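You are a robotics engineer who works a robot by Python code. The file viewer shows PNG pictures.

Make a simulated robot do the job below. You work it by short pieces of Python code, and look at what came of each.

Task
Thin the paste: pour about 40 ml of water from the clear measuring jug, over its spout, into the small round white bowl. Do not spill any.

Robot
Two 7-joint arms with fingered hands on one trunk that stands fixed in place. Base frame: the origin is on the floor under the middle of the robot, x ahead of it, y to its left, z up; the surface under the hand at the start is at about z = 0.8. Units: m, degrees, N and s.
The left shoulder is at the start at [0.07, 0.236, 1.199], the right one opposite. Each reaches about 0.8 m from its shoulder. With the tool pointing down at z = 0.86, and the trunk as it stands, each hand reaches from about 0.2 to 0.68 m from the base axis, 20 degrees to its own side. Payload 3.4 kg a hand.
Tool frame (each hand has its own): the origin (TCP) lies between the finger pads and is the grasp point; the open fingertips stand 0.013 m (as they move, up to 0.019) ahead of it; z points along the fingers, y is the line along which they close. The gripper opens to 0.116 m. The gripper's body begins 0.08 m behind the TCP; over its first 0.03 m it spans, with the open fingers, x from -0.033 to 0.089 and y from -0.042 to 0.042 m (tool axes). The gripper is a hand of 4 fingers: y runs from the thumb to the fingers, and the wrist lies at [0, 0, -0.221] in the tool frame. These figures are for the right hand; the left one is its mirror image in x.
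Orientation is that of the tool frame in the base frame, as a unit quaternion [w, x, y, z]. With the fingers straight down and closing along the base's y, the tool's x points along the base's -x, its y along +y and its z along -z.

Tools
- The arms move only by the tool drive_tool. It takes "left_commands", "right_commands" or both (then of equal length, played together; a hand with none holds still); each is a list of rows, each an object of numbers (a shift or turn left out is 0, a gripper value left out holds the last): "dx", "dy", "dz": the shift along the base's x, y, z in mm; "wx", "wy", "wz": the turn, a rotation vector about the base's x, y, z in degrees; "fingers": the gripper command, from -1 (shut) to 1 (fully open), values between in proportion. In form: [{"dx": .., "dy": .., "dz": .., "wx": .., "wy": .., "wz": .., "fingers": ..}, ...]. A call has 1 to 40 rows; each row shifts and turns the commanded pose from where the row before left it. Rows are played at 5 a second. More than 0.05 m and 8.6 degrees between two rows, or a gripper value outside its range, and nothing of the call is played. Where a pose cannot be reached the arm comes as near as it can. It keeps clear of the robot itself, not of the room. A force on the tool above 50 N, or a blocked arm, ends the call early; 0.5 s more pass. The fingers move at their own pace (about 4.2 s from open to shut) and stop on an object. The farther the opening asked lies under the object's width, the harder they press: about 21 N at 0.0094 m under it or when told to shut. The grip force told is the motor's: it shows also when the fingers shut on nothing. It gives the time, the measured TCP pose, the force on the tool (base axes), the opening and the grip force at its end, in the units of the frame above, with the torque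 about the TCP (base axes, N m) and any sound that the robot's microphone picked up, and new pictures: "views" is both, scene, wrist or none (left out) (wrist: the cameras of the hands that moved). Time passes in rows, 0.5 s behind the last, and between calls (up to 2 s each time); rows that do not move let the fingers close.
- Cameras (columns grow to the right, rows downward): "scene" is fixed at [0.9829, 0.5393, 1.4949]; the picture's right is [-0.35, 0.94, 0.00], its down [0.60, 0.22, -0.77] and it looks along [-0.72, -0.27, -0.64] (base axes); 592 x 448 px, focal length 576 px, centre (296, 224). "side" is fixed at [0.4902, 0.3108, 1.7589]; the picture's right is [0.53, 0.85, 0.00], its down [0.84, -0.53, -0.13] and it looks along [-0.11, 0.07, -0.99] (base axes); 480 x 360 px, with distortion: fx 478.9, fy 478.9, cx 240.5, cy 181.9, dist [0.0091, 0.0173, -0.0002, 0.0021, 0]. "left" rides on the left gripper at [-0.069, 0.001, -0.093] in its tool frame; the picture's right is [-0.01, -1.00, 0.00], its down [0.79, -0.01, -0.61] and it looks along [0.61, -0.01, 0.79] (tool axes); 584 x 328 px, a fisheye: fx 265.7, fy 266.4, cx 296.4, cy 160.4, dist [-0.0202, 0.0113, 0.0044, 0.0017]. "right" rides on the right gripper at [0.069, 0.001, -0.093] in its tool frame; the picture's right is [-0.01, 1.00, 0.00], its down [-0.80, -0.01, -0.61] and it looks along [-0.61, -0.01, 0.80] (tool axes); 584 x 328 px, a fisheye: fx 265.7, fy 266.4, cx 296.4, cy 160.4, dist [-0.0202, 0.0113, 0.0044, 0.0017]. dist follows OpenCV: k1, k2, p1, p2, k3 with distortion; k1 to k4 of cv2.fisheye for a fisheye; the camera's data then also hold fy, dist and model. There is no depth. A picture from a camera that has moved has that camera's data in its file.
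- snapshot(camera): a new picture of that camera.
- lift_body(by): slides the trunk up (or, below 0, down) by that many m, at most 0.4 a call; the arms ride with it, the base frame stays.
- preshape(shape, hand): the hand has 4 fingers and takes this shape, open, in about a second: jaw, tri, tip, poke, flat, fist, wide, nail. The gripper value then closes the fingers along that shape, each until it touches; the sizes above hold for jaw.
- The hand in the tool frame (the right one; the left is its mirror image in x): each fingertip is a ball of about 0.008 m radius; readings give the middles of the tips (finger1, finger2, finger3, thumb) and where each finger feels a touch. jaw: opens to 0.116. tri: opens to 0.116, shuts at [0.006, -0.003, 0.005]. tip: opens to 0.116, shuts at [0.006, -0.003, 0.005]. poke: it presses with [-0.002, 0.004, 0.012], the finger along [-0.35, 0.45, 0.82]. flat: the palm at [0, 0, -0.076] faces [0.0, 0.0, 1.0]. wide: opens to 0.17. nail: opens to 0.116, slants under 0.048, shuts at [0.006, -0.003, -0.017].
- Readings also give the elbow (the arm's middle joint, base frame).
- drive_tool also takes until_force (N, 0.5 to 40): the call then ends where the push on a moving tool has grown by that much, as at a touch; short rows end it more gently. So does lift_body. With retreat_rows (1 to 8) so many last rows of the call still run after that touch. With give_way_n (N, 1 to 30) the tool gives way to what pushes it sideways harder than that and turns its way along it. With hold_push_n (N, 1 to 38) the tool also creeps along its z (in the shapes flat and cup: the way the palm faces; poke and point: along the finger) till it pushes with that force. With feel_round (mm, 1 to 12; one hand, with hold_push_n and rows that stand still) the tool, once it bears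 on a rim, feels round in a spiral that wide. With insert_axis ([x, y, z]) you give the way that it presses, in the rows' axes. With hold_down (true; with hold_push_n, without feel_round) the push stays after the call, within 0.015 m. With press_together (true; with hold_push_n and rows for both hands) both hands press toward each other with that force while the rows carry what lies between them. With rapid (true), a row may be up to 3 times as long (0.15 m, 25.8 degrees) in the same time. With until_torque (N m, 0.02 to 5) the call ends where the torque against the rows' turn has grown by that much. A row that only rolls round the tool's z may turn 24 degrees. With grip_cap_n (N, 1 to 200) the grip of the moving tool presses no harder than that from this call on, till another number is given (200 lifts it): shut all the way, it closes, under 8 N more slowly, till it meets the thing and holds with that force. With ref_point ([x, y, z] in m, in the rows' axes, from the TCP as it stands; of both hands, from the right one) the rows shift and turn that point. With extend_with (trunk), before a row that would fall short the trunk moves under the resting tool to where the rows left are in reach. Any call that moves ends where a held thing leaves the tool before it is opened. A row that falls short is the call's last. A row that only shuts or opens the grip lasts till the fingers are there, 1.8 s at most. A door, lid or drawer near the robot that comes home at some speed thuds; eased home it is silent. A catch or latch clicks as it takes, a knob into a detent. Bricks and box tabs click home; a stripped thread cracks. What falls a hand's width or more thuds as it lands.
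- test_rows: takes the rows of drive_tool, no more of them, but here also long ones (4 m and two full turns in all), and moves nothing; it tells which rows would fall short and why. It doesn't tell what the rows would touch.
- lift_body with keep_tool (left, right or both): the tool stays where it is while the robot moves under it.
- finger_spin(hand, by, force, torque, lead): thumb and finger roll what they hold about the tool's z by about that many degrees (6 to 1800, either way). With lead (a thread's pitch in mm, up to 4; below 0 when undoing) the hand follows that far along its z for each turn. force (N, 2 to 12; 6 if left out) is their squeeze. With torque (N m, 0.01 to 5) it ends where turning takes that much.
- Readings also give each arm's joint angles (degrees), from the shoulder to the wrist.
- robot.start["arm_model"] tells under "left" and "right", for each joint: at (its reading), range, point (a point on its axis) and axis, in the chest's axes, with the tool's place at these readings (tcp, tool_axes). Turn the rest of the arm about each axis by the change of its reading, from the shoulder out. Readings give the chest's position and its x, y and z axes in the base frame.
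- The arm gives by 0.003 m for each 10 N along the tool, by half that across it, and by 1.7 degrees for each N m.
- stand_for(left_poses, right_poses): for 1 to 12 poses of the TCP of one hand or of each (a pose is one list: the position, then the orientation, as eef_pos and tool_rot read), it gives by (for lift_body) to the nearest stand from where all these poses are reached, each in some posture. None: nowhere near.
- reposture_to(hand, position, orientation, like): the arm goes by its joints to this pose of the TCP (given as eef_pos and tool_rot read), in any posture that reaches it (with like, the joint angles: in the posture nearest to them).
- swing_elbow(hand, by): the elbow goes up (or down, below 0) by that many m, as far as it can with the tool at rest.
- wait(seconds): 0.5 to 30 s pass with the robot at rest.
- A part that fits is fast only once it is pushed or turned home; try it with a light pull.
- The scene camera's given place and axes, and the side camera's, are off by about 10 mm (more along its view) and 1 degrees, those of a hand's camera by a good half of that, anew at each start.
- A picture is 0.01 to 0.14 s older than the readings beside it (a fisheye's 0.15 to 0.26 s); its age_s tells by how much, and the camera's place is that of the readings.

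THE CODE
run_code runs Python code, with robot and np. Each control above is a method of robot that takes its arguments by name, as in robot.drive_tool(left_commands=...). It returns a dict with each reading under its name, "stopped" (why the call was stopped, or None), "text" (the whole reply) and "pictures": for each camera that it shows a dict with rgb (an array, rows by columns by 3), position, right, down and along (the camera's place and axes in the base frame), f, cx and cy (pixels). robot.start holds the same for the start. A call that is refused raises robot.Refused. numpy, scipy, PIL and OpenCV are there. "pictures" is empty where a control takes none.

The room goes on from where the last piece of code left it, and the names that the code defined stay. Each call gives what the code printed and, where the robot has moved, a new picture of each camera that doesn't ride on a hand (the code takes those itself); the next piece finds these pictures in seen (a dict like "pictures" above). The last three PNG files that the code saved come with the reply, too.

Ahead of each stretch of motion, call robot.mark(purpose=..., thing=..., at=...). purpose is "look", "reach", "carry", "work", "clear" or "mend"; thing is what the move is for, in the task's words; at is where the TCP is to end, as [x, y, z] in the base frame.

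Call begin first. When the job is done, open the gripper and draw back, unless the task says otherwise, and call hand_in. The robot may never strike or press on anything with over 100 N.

Request:
begin()

```text
The code runs in /workdir/runs/start0.
t: 0.0
left_eef_pos: [0.3868, 0.4181, 1.0915]
left_tool_rot: [0.0, 0.0, 1.0, -0.002]
left_ft_force: [0.2, -0.5, -0.3]
left_wrist_torque: [0.03, 0.0, 0.05]
left_gripper_width: 0.1161
left_finger_force: 0.0
left_shape: jaw
left_fingertips: [[-0.0191, 0.0661, 0.0051], [0.019, 0.0661, 0.0048], [0.0191, -0.0664, 0.0046], [-0.0187, -0.0655, 0.0049]]
left_joint angles: [6.1, 111.7, 1.6, 109.8, -67.1, 90.0, -71.1]
left_elbow: [0.0899, 0.4916, 1.3043]
right_eef_pos: [0.5415, 0.0526, 1.0657]
right_tool_rot: [-0.001, 0.0, 1.0, -0.001]
right_ft_force: [-0.1, -0.6, -0.3]
right_wrist_torque: [0.02, -0.03, -0.02]
right_gripper_width: 0.1159
right_finger_force: 0.0
right_shape: jaw
right_fingertips: [[0.0195, 0.0663, 0.0056], [-0.0185, 0.0663, 0.0054], [-0.0191, -0.0663, 0.0053], [0.0198, -0.0658, 0.0053]]
right_joint angles: [95.8, -8.0, -79.2, 44.4, -93.2, 101.0, 142.6]
right_elbow: [0.3367, -0.1673, 1.2306]
trunk travel left (down, up): [-0.706, 0.234]
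chest position: [0.003, 0.0018, 1.1997]
chest axes: [[1.0, 0.0, -0.0026], [0.0, 1.0, -0.0018], [0.0026, 0.0018, 1.0]]
at 0 s; pictures: scene, side
```

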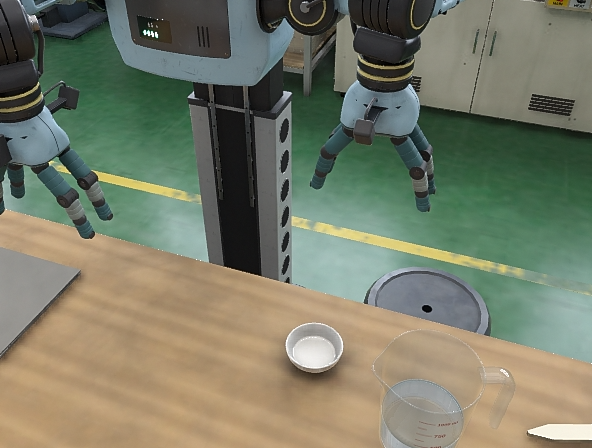

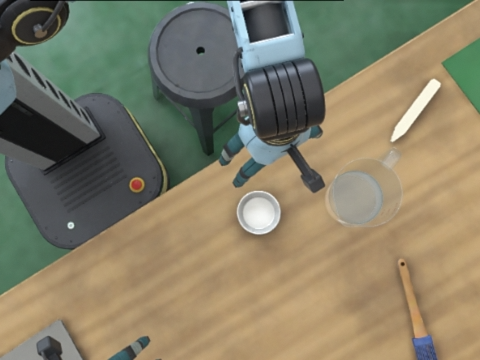

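```python
from PIL import Image
import cv2
print(robot.start.keys())
P={}
for c in ['scene','side','left','right']:
    r=robot.snapshot(camera=c)
    P[c]=r['pictures'][c]
    print(c,{k:v for k,v in P[c].items() if k!='rgb'})
def save(im,name,box=None,s=3):
    a=im['rgb'] if isinstance(im,dict) else im
    a=np.asarray(a).astype(np.uint8)
    if box: a=a[box[1]:box[3],box[0]:box[2]]
    Image.fromarray(cv2.resize(a,None,fx=s,fy=s,interpolation=cv2.INTER_CUBIC)).save(name)
save(P['scene'],'a.png',(272,298,542,448),5)
save(P['side'],'b.png',(220,130,420,260),6)
save(P['left'],'c.png',None,2)
print(robot.start['arm_model'])
```

```text
dict_keys(['stopped', 'text', 't', 'left_eef_pos', 'left_tool_rot', 'left_ft_force', 'left_wrist_torque', 'left_gripper_width', 'left_finger_force', 'left_shape', 'left_fingertips', 'left_joint angles', 'left_elbow', 'right_eef_pos', 'right_tool_rot', 'right_ft_force', 'right_wrist_torque', 'right_gripper_width', 'right_finger_force', 'right_shape', 'right_fingertips', 'right_joint angles', 'right_elbow', 'trunk travel left (down, up)', 'chest position', 'chest axes', 'pictures', 'arm_model'])
scene {'position': array([0.9829, 0.5393, 1.4949]), 'right': array([-0.3523,  0.9359,  0.    ]), 'down': array([ 0.5976,  0.2249, -0.7696]), 'along': array([-0.7203, -0.2711, -0.6385]), 'f': 576.0, 'cx': 296.0, 'cy': 224.0, 'age_s': 0.05}
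side {'position': array([0.4902, 0.3108, 1.7589]), 'right': array([0.5296, 0.8483, 0.    ]), 'down': array([ 0.8409, -0.525 , -0.1316]), 'along': array([-0.1116,  0.0697, -0.9913]), 'f': 478.9, 'cx': 240.5, 'cy': 181.9, 'fy': 478.9, 'dist': array([ 0.0091,  0.0173, -0.0002,  0.0021,  0.    ]), 'model': 'radial', 'age_s': 0.018}
left {'position': array([0.4549, 0.4193, 1.1842]), 'right': array([ 1.04e-02, -1.00e+00,  3.00e-04]), 'down': array([-0.7952, -0.008 ,  0.6063]), 'along': array([-0.6063, -0.0065, -0.7952]), 'f': 265.7, 'cx': 296.4, 'cy': 160.4, 'fy': 266.4, 'dist': array([-0.0202,  0.0113,  0.0044,  0.0017]), 'model': 'fisheye', 'age_s': 0.236}
right {'position': array([0.4725, 0.0517, 1.1581]), 'right': array([ 0.0109,  1.    , -0.0016]), 'down': array([ 0.7942, -0.0077,  0.6075]), 'along': array([ 0.6075, -0.008 , -0.7942]), 'f': 265.7, 'cx': 296.4, 'cy': 160.4, 'fy': 266.4, 'dist': array([-0.0202,  0.0113,  0.0044,  0.0017]), 'model': 'fisheye', 'age_s': 0.188}
{'left': {'at': [6.15, 111.69, 1.59, 109.76, -67.09, 89.95, -71.08], 'range': [[-66.0, 170.0], [-23.0, 147.0], [-147.0, 147.0], [2.0, 144.0], [-164.0, 164.0], [-115.0, 115.0], [-172.0, 172.0]], 'point': [[0.0669, 0.167, 0.0006], [0.0669, 0.2339, 0.0007], [0.0635, 0.3101, 0.031], [0.0842, 0.4875, 0.1055], [0.1846, 0.481, 0.117], [0.3798, 0.4142, 0.1176], [0.3801, 0.4144, 0.0626]], 'axis': [[0.0, -1.0, -0.0018], [0.994, -0.0002, 0.1097], [0.0405, -0.9285, -0.3691], [0.1295, 0.3711, -0.9195], [-0.9461, 0.3238, -0.0025], [0.3238, 0.9461, 0.0041], [-0.0045, -0.0028, 1.0]], 'slides': [False, False, False, False, False, False, False], 'tcp': [0.3808, 0.4148, -0.1039], 'tool_axes': [[-1.0, -0.0005, -0.0045], [-0.0005, 1.0, 0.0027], [0.0045, 0.0028, -1.0]]}, 'right': {'at': [95.77, -8.01, -79.18, 44.4, -93.23, 100.98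, 142.63], 'range': [[-66.0, 170.0], [-23.0, 147.0], [-147.0, 147.0], [2.0, 144.0], [-164.0, 164.0], [-115.0, 115.0], [-172.0, 172.0]], 'point': [[0.0669, -0.1714, 0.0], [0.0669, -0.2383, -0.0002], [0.1477, -0.2269, 0.0082], [0.3318, -0.1723, 0.0328], [0.4125, -0.1137, 0.0503], [0.5353, 0.0472, 0.0905], [0.5356, 0.0473, 0.0355]], 'axis': [[0.0, -1.0, -0.0018], [0.1031, 0.0018, -0.9947], [0.985, 0.1392, 0.1023], [-0.0752, -0.1877, 0.9793], [0.5949, 0.7797, 0.1951], [-0.7947, 0.6069, -0.0022], [0.0046, 0.0024, -1.0]], 'slides': [False, False, False, False, False, False, False], 'tcp': [0.5363, 0.0477, -0.1309], 'tool_axes': [[-1.0, 0.0001, -0.0046], [0.0, 1.0, 0.0024], [0.0046, 0.0024, -1.0]]}}
at 0 s; pictures: a.png, b.png, c.png
```

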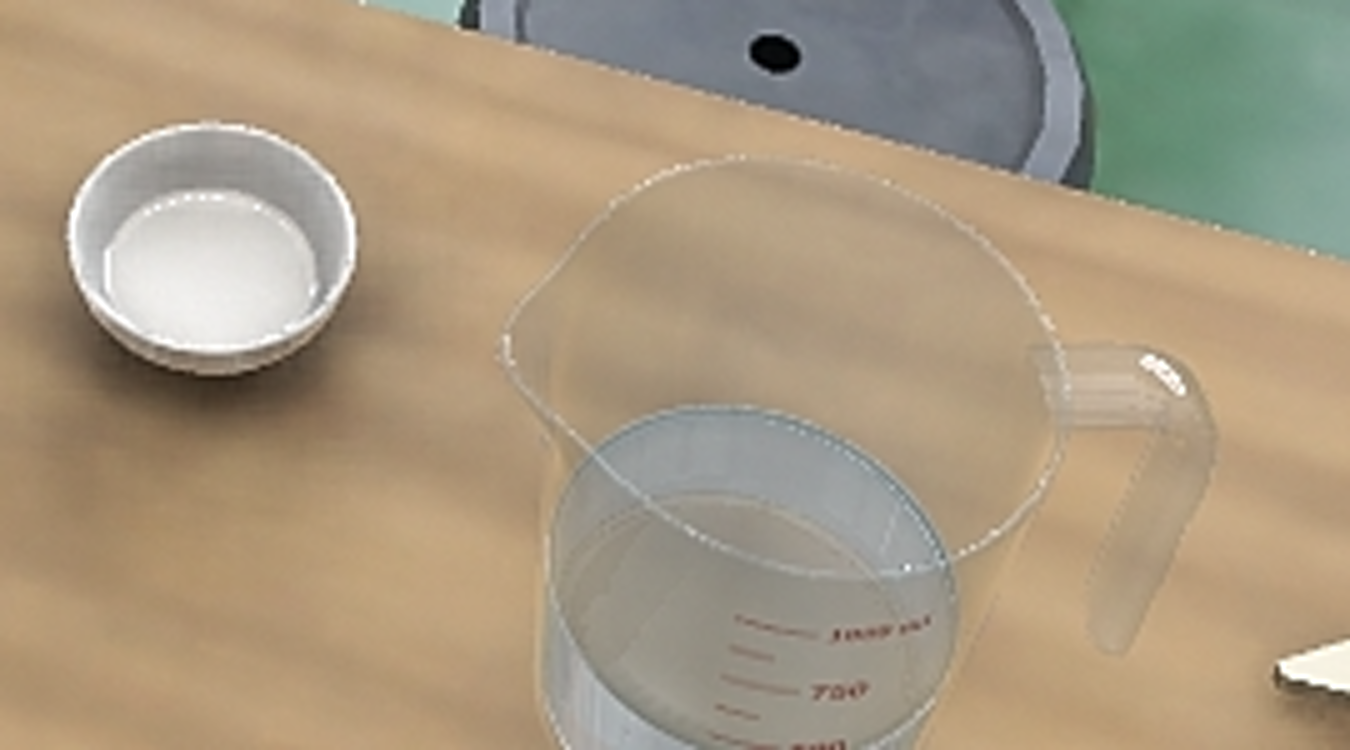

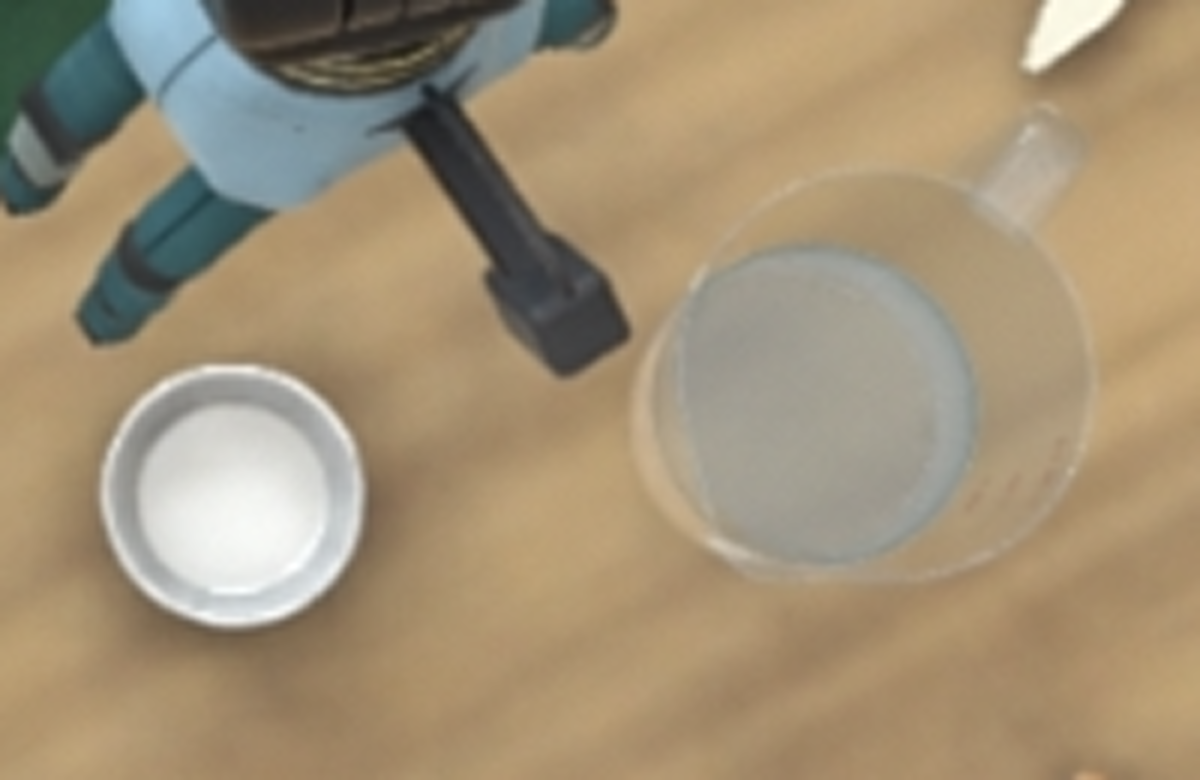

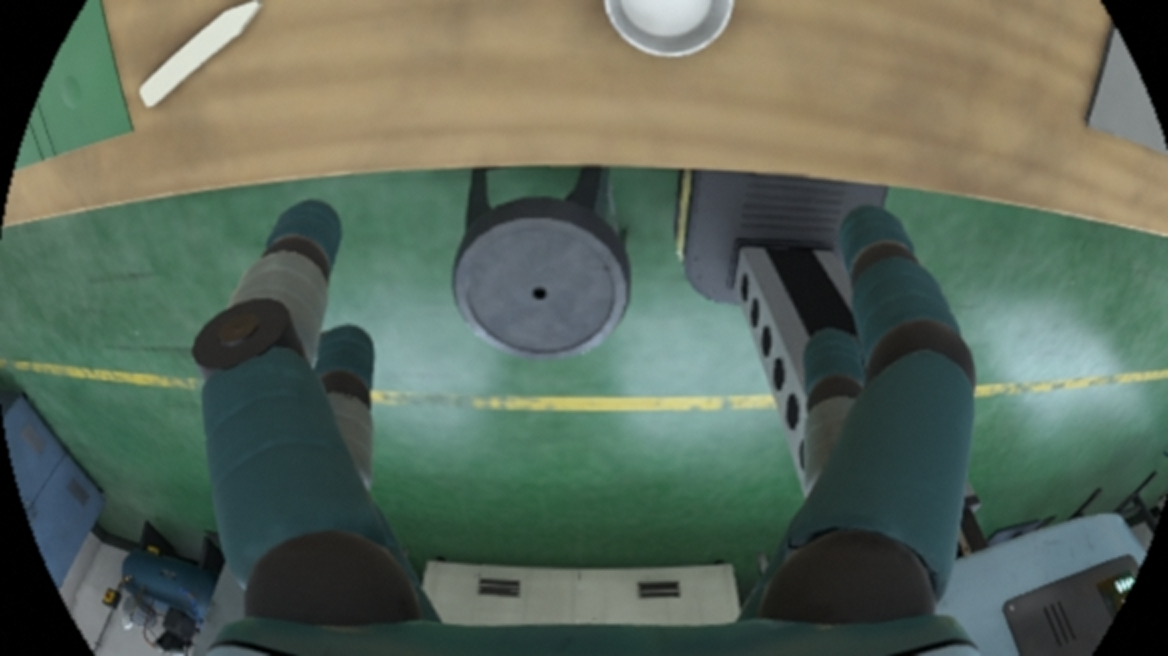

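```python
def avg(c,n=8):
    ims=[robot.snapshot(camera=c)['pictures'][c] for i in range(n)]
    p=dict(ims[-1]); p['rgb']=np.mean([i['rgb'].astype(float) for i in ims],0)
    return p
for c in P: P[c]=avg(c)
save(P['right'],'a.png',None,2)
save(P['scene'],'b.png',None,2)
save(P['side'],'c.png',None,2.5)
print(robot.snapshot(camera='side')['text'])
```

```text
taken
at 0 s; pictures: a.png, b.png, c.png
```

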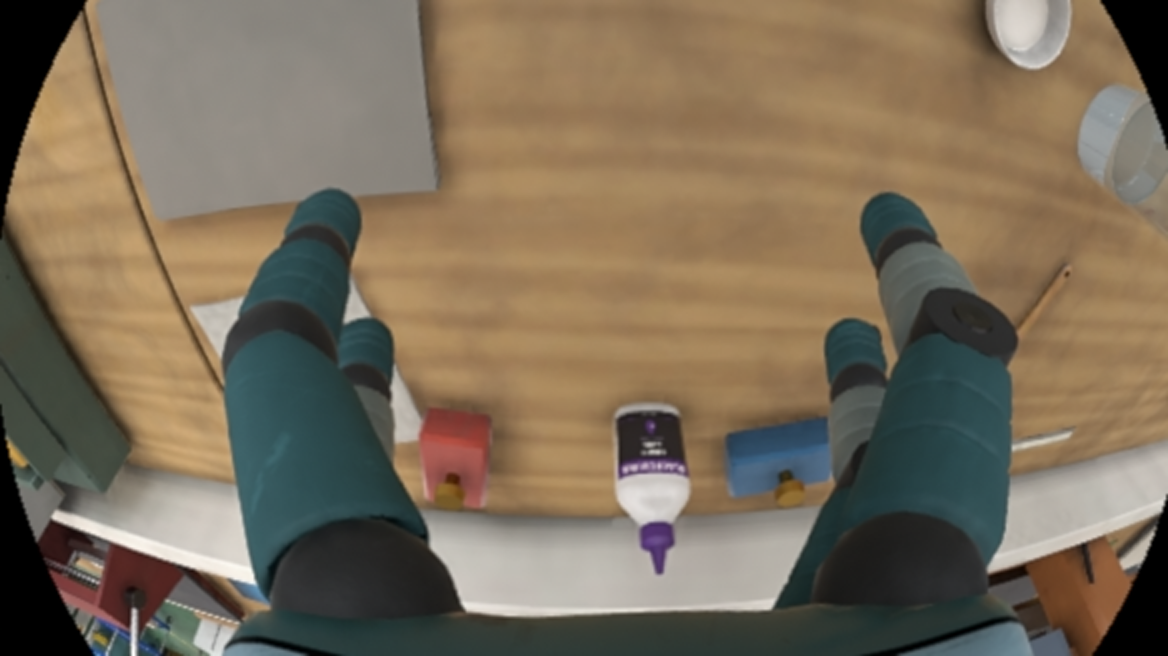

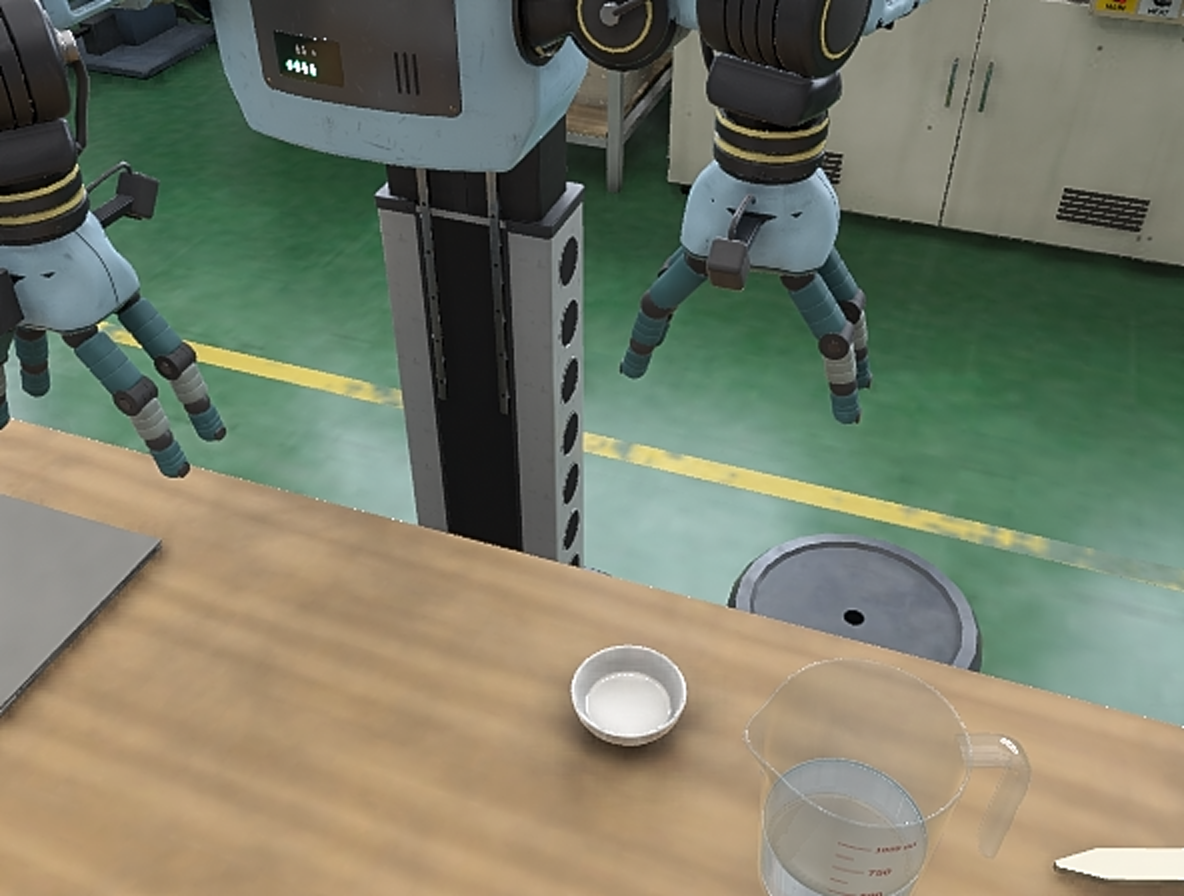

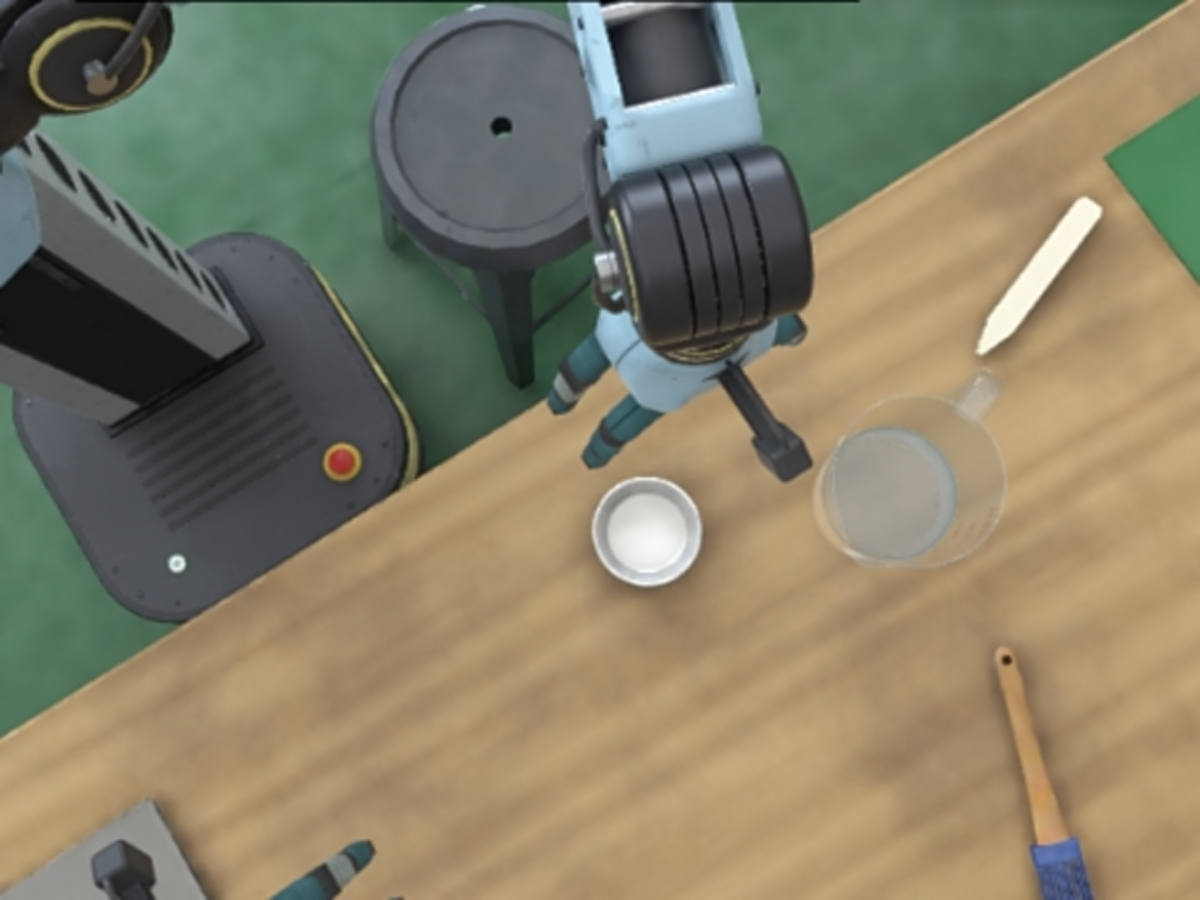

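```python
from scipy.spatial.transform import Rotation as Rot
from scipy.optimize import least_squares
def Rq(q): return Rot.from_quat([q[1],q[2],q[3],q[0]]).as_matrix()
def qR(R):
    q=Rot.from_matrix(R).as_quat(); return [q[3],q[0],q[1],q[2]]
def camR(p):
    M=np.array([p['right'],p['down'],p['along']],float)
    u,s,vt=np.linalg.svd(M); return u@vt
def proj(p,X):
    X=np.atleast_2d(np.array(X,float)); c=(X-p['position'])@camR(p).T
    fy=p.get('fy',p['f'])
    if p.get('model')=='fisheye':
        r=np.hypot(c[:,0],c[:,1]); th=np.arctan2(r,c[:,2]); k=p['dist']
        td=th*(1+k[0]*th**2+k[1]*th**4+k[2]*th**6+k[3]*th**8)
        x=c[:,0]/np.maximum(r,1e-12)*td; y=c[:,1]/np.maximum(r,1e-12)*td
    else:
        x=c[:,0]/c[:,2]; y=c[:,1]/c[:,2]
        if 'dist' in p:
            k1,k2,p1,p2,k3=p['dist']; r2=x*x+y*y; g=1+k1*r2+k2*r2**2+k3*r2**3
            x,y=x*g+2*p1*x*y+p2*(r2+2*x*x), y*g+p1*(r2+2*y*y)+2*p2*x*y
    return np.c_[p['cx']+p['f']*x,p['cy']+fy*y]
def ray(p,uv):
    K=np.array([[p['f'],0,p['cx']],[0,p.get('fy',p['f']),p['cy']],[0,0,1]])
    a=np.array(uv,float).reshape(1,1,2)
    if p.get('model')=='fisheye':
        x=(uv[0]-p['cx'])/p['f']; y=(uv[1]-p['cy'])/p['fy']; td=np.hypot(x,y); k=p['dist']; th=td
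        for i in range(30): th=td/(1+k[0]*th**2+k[1]*th**4+k[2]*th**6+k[3]*th**8)
        d=np.array([x/td*np.sin(th),y/td*np.sin(th),np.cos(th)])
    else:
        n=cv2.undistortPoints(a,K,np.array(p.get('dist',np.zeros(5)),float)).ravel(); d=np.array([n[0],n[1],1])
    d=camR(p).T@d; return d/np.linalg.norm(d)
def onz(p,uv,z):
    d=ray(p,uv); return p['position']+d*(z-p['position'][2])/d[2]
def tri(obs):
    A=np.zeros((3,3));b=np.zeros(3)
    for p,uv in obs:
        d=ray(p,uv);M=np.eye(3)-np.outer(d,d);A+=M;b+=M@p['position']
    X=np.linalg.solve(A,b); return X,[np.round(proj(p,X)[0]-uv,1) for p,uv in obs]
def crop(p,box,s,pts=None,grid=10,gain=1,lines=None):
    a=np.asarray(p['rgb']).astype(float)[box[1]:box[3],box[0]:box[2]]
    if gain!=1: a=(a-a.mean((0,1)))*gain+128
    a=np.clip(a,0,255).astype(np.uint8)
    a=cv2.resize(a,None,fx=s,fy=s,interpolation=cv2.INTER_CUBIC)
    T=lambda u:(int(round((u[0]-box[0]+.5)*s-.5)),int(round((u[1]-box[1]+.5)*s-.5)))
    if grid:
        for u in range((box[0]//grid+1)*grid,box[2],grid):
            x=T((u,0))[0]; cv2.line(a,(x,0),(x,8),(255,255,0),1); cv2.putText(a,str(u),(x-12,20),0,.38,(255,255,0),1)
        for v in range((box[1]//grid+1)*grid,box[3],grid):
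            y=T((0,v))[1]; cv2.line(a,(0,y),(8,y),(255,255,0),1); cv2.putText(a,str(v),(10,y+4),0,.38,(255,255,0),1)
    if pts is not None:
        for u in pts: cv2.circle(a,T(u),1 if len(pts)>20 else 3,(255,0,0),-1)
    return a
def sv(a,name): Image.fromarray(a).save(name)
S=robot.start
tips={h:np.array(S[h+'_eef_pos'])+np.array(S[h+'_fingertips'])@Rq(S[h+'_tool_rot']).T for h in ['left','right']}
alltips=np.r_[tips['left'],tips['right']]
for c in ['scene','side','left','right']: print(c,proj(P[c],alltips).round(1))
sv(crop(P['scene'],(0,130,450,300),3,proj(P['scene'],alltips),20),'a.png')
sv(crop(P['side'],(40,100,360,360),4,proj(P['side'],alltips),20),'b.png')
sv(np.r_[crop(P['left'],(0,0,584,230),2,proj(P['left'],alltips[:4]),40),crop(P['right'],(0,0,584,230),2,proj(P['right'],alltips[4:]),40)],'c.png')
```

```text
scene [[422.3 188.5]
 [428.3 171.4]
 [327.4 150.7]
 [318.7 166.2]
 [112.1 195.9]
 [ 93.7 213.5]
 [  5.6 190.6]
 [ 27.  174.2]]
side [[311.9 130.8]
 [297.5 108.9]
 [219.3 156.6]
 [233.9 178.6]
 [137.2 337.5]
 [150.8 361.4]
 [ 68.  415.4]
 [ 54.6 389.9]]
left [[153.  114.2]
 [172.7 178.2]
 [421.2 181.1]
 [440.8 118.4]
 [656.5   9. ]
 [671.4 -34.6]
 [706.7  13. ]
 [691.3  46.5]]
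right [[746.6  55.9]
 [768.2  17.8]
 [753.3 -36.7]
 [728.8  17.7]
 [443.9 115.1]
 [423.9 178.1]
 [176.3 181.3]
 [155.6 117.1]]
at 0 s; pictures: a.png, b.png, c.png
```

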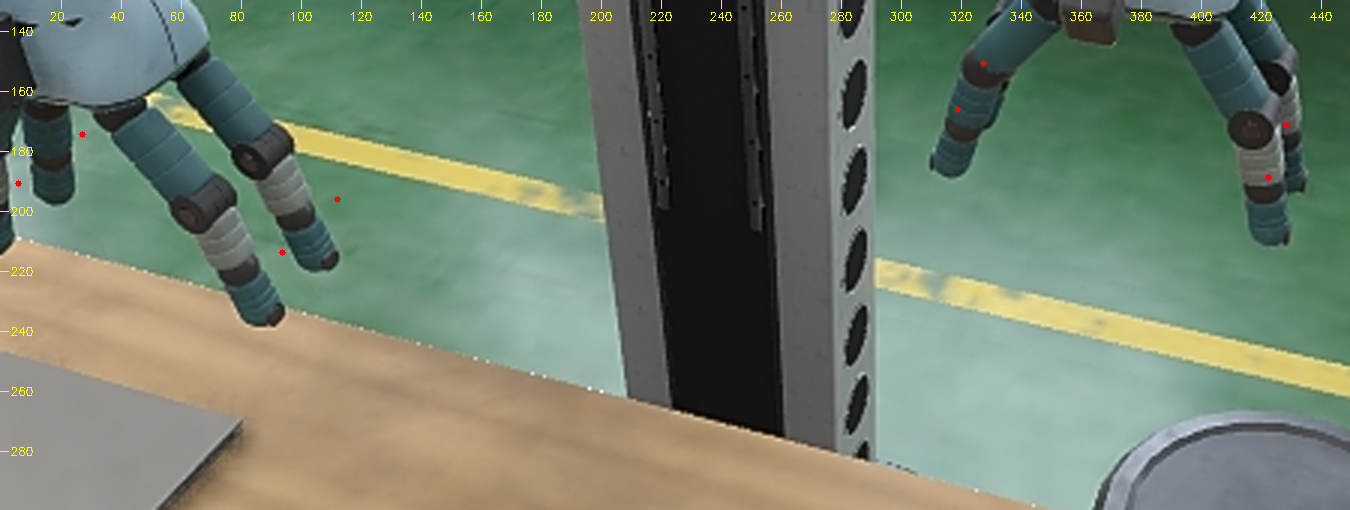

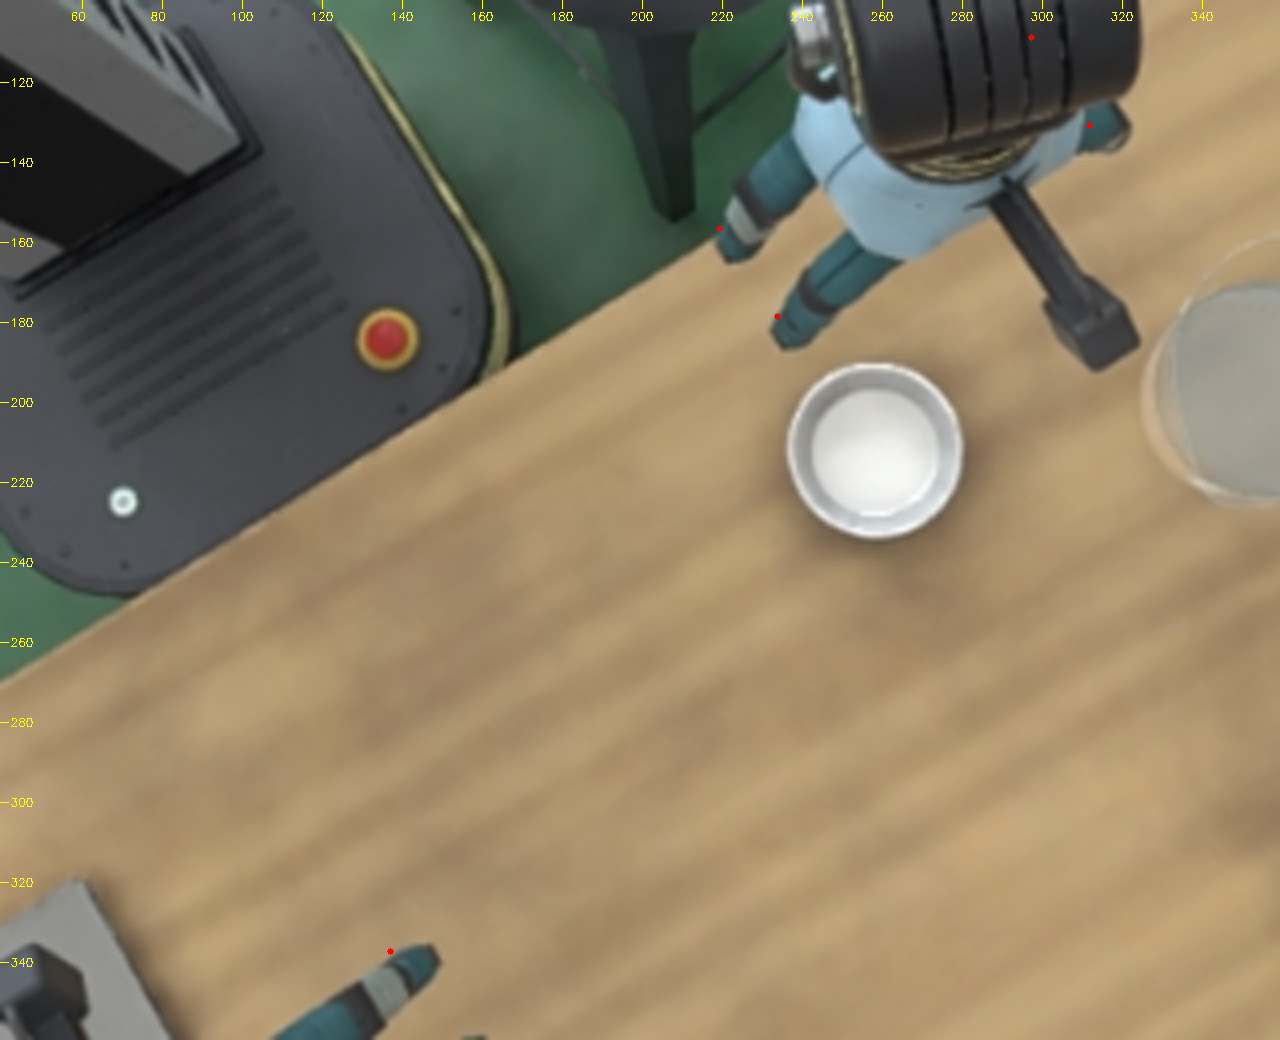

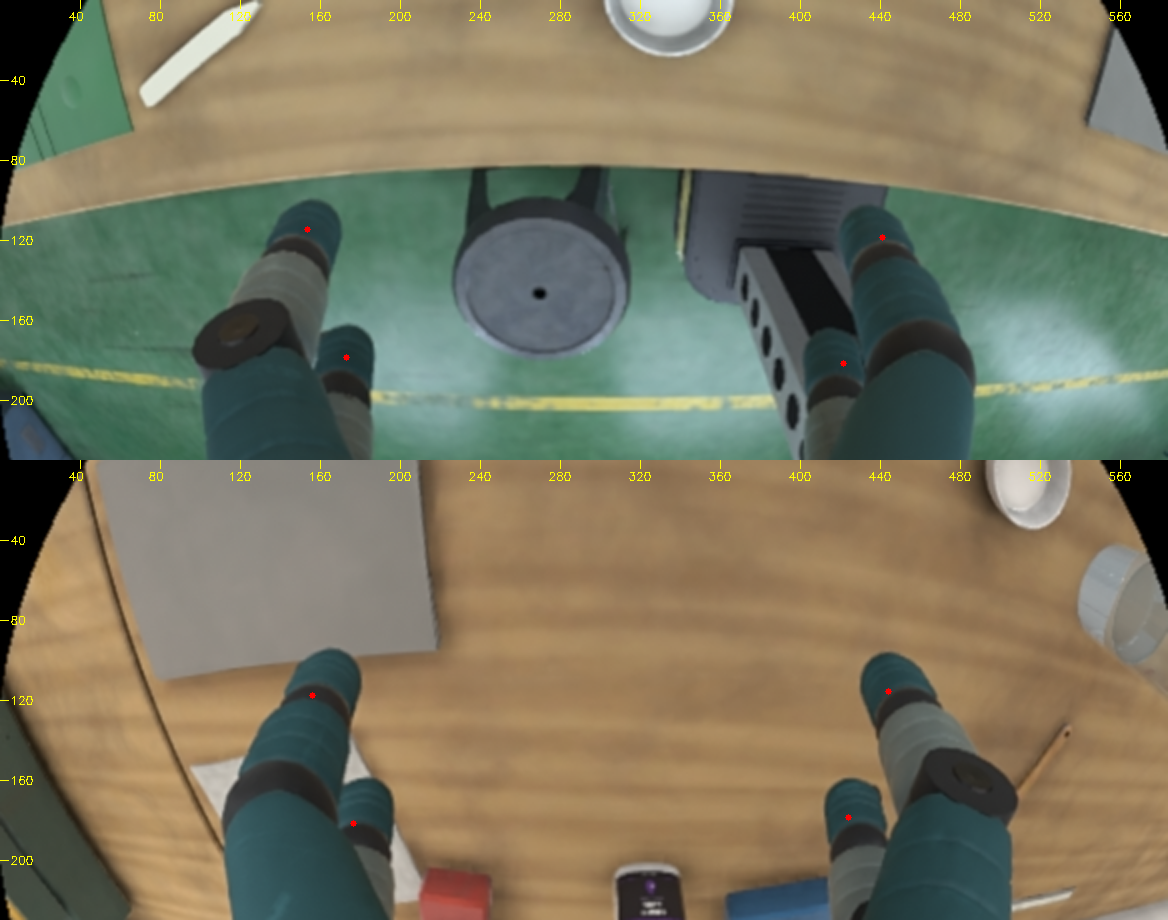

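```python
feat={
'stool':{'scene':(426.7,308.2),'side':(200.2,50.1),'left':(269.3,146.3)},
'fold':{'scene':(527.5,431.8),'side':(391.5,141),'left':(130,1.8)},
'grey':{'scene':(80,270.3),'side':(60.5,319.3),'left':(543.3,61.8)},
'green':{'side':(441.5,63),'left':(66.6,64.8)},
'brush':{'side':(402.2,263.7),'right':(533,135)},
}
tl=[]
for n,o in feat.items():
    for c,uv in o.items():
        pad=dict(P[c]); pad['rgb']=np.pad(P[c]['rgb'],((20,20),(20,20),(0,0)))
        u,v=int(uv[0])+20,int(uv[1])+20
        a=crop(pad,(u-10,v-10,u+11,v+11),12,[(uv[0]+20,uv[1]+20)],0); cv2.putText(a,n+' '+c,(5,15),0,.5,(255,255,0),1); tl.append(a)
while len(tl)%5: tl.append(tl[0]*0)
sv(np.vstack([np.hstack(tl[i:i+5]) for i in range(0,len(tl),5)]),'a.png')
sv(crop(P['scene'],(365,320,525,448),8,None,10,2),'b.png')
sv(crop(P['side'],(315,140,415,235),11,None,10,3),'c.png')
```

```text
at 0 s; pictures: a.png, b.png, c.png
```

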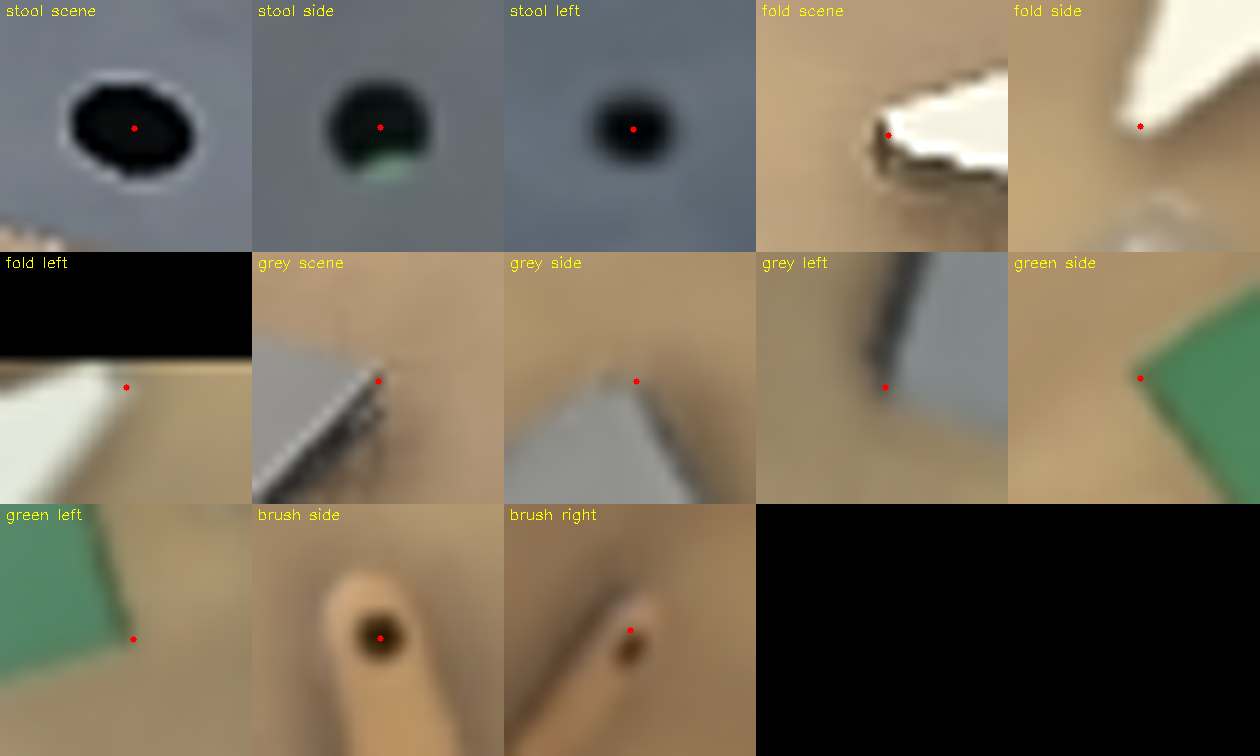

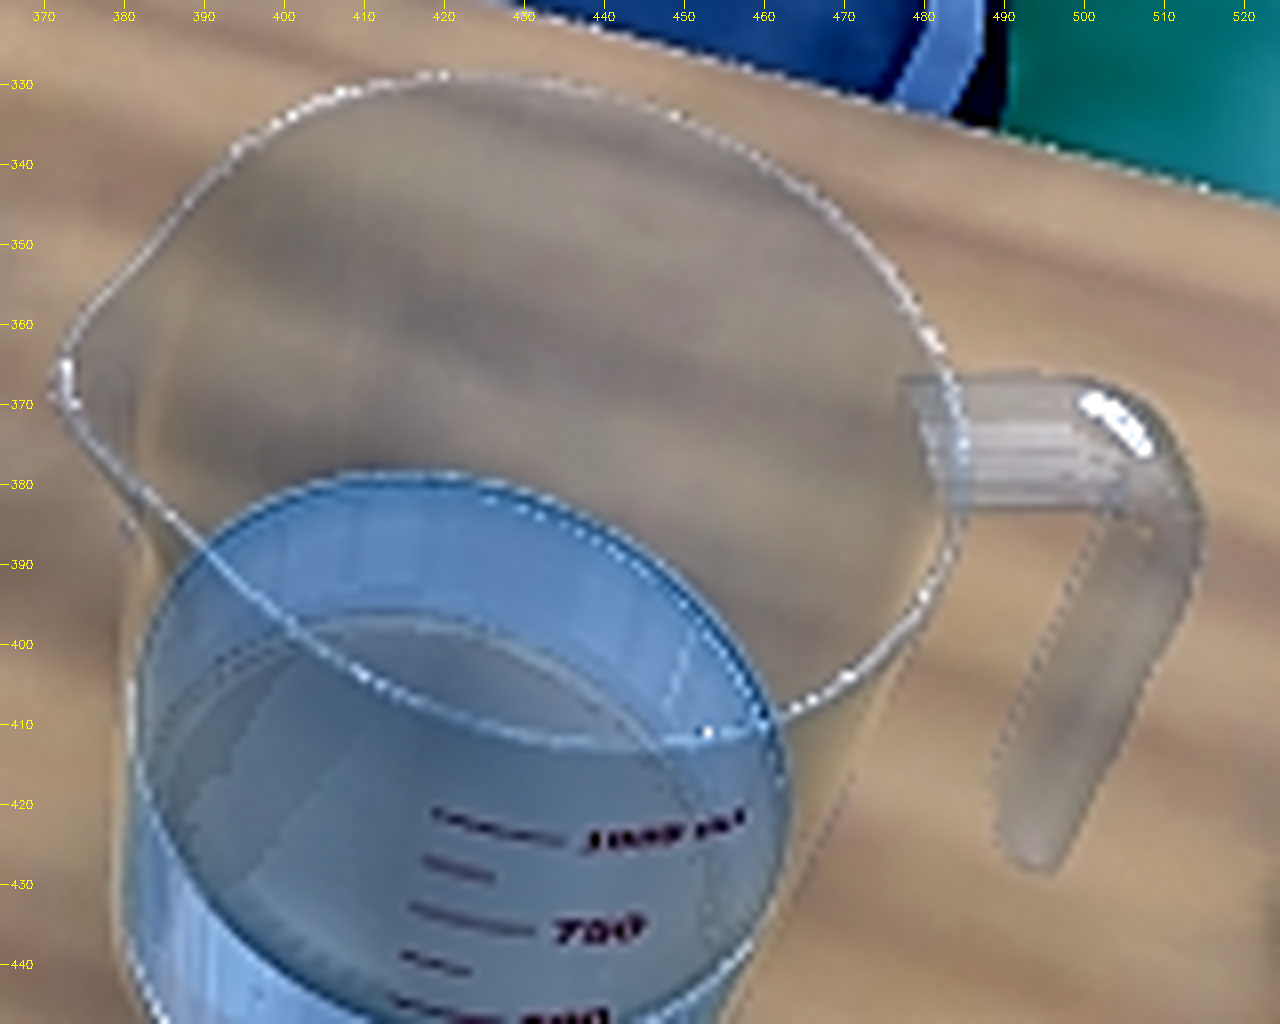

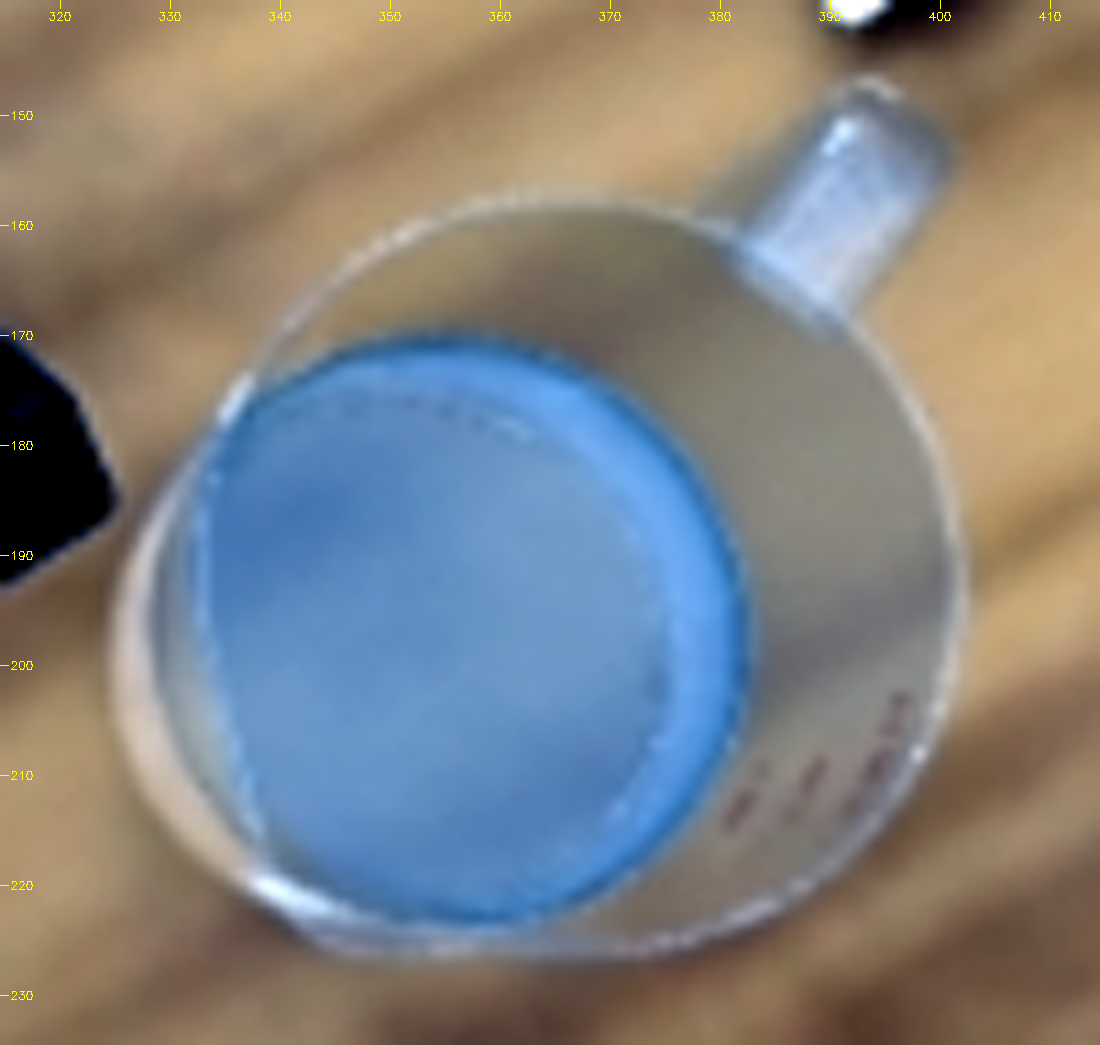

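```python
sv(np.hstack([crop(P['scene'],(280,315,350,380),9,None,10,1.3),crop(P['side'],(225,180,295,245),9,None,10,1.3)]),'a.png')
sv(crop(P['left'],(295,0,375,40),12,None,10,1.3),'b.png')
sv(crop(P['right'],(484,0,584,125),8,None,10,2),'c.png')
```

```text
at 0 s; pictures: a.png, b.png, c.png
```

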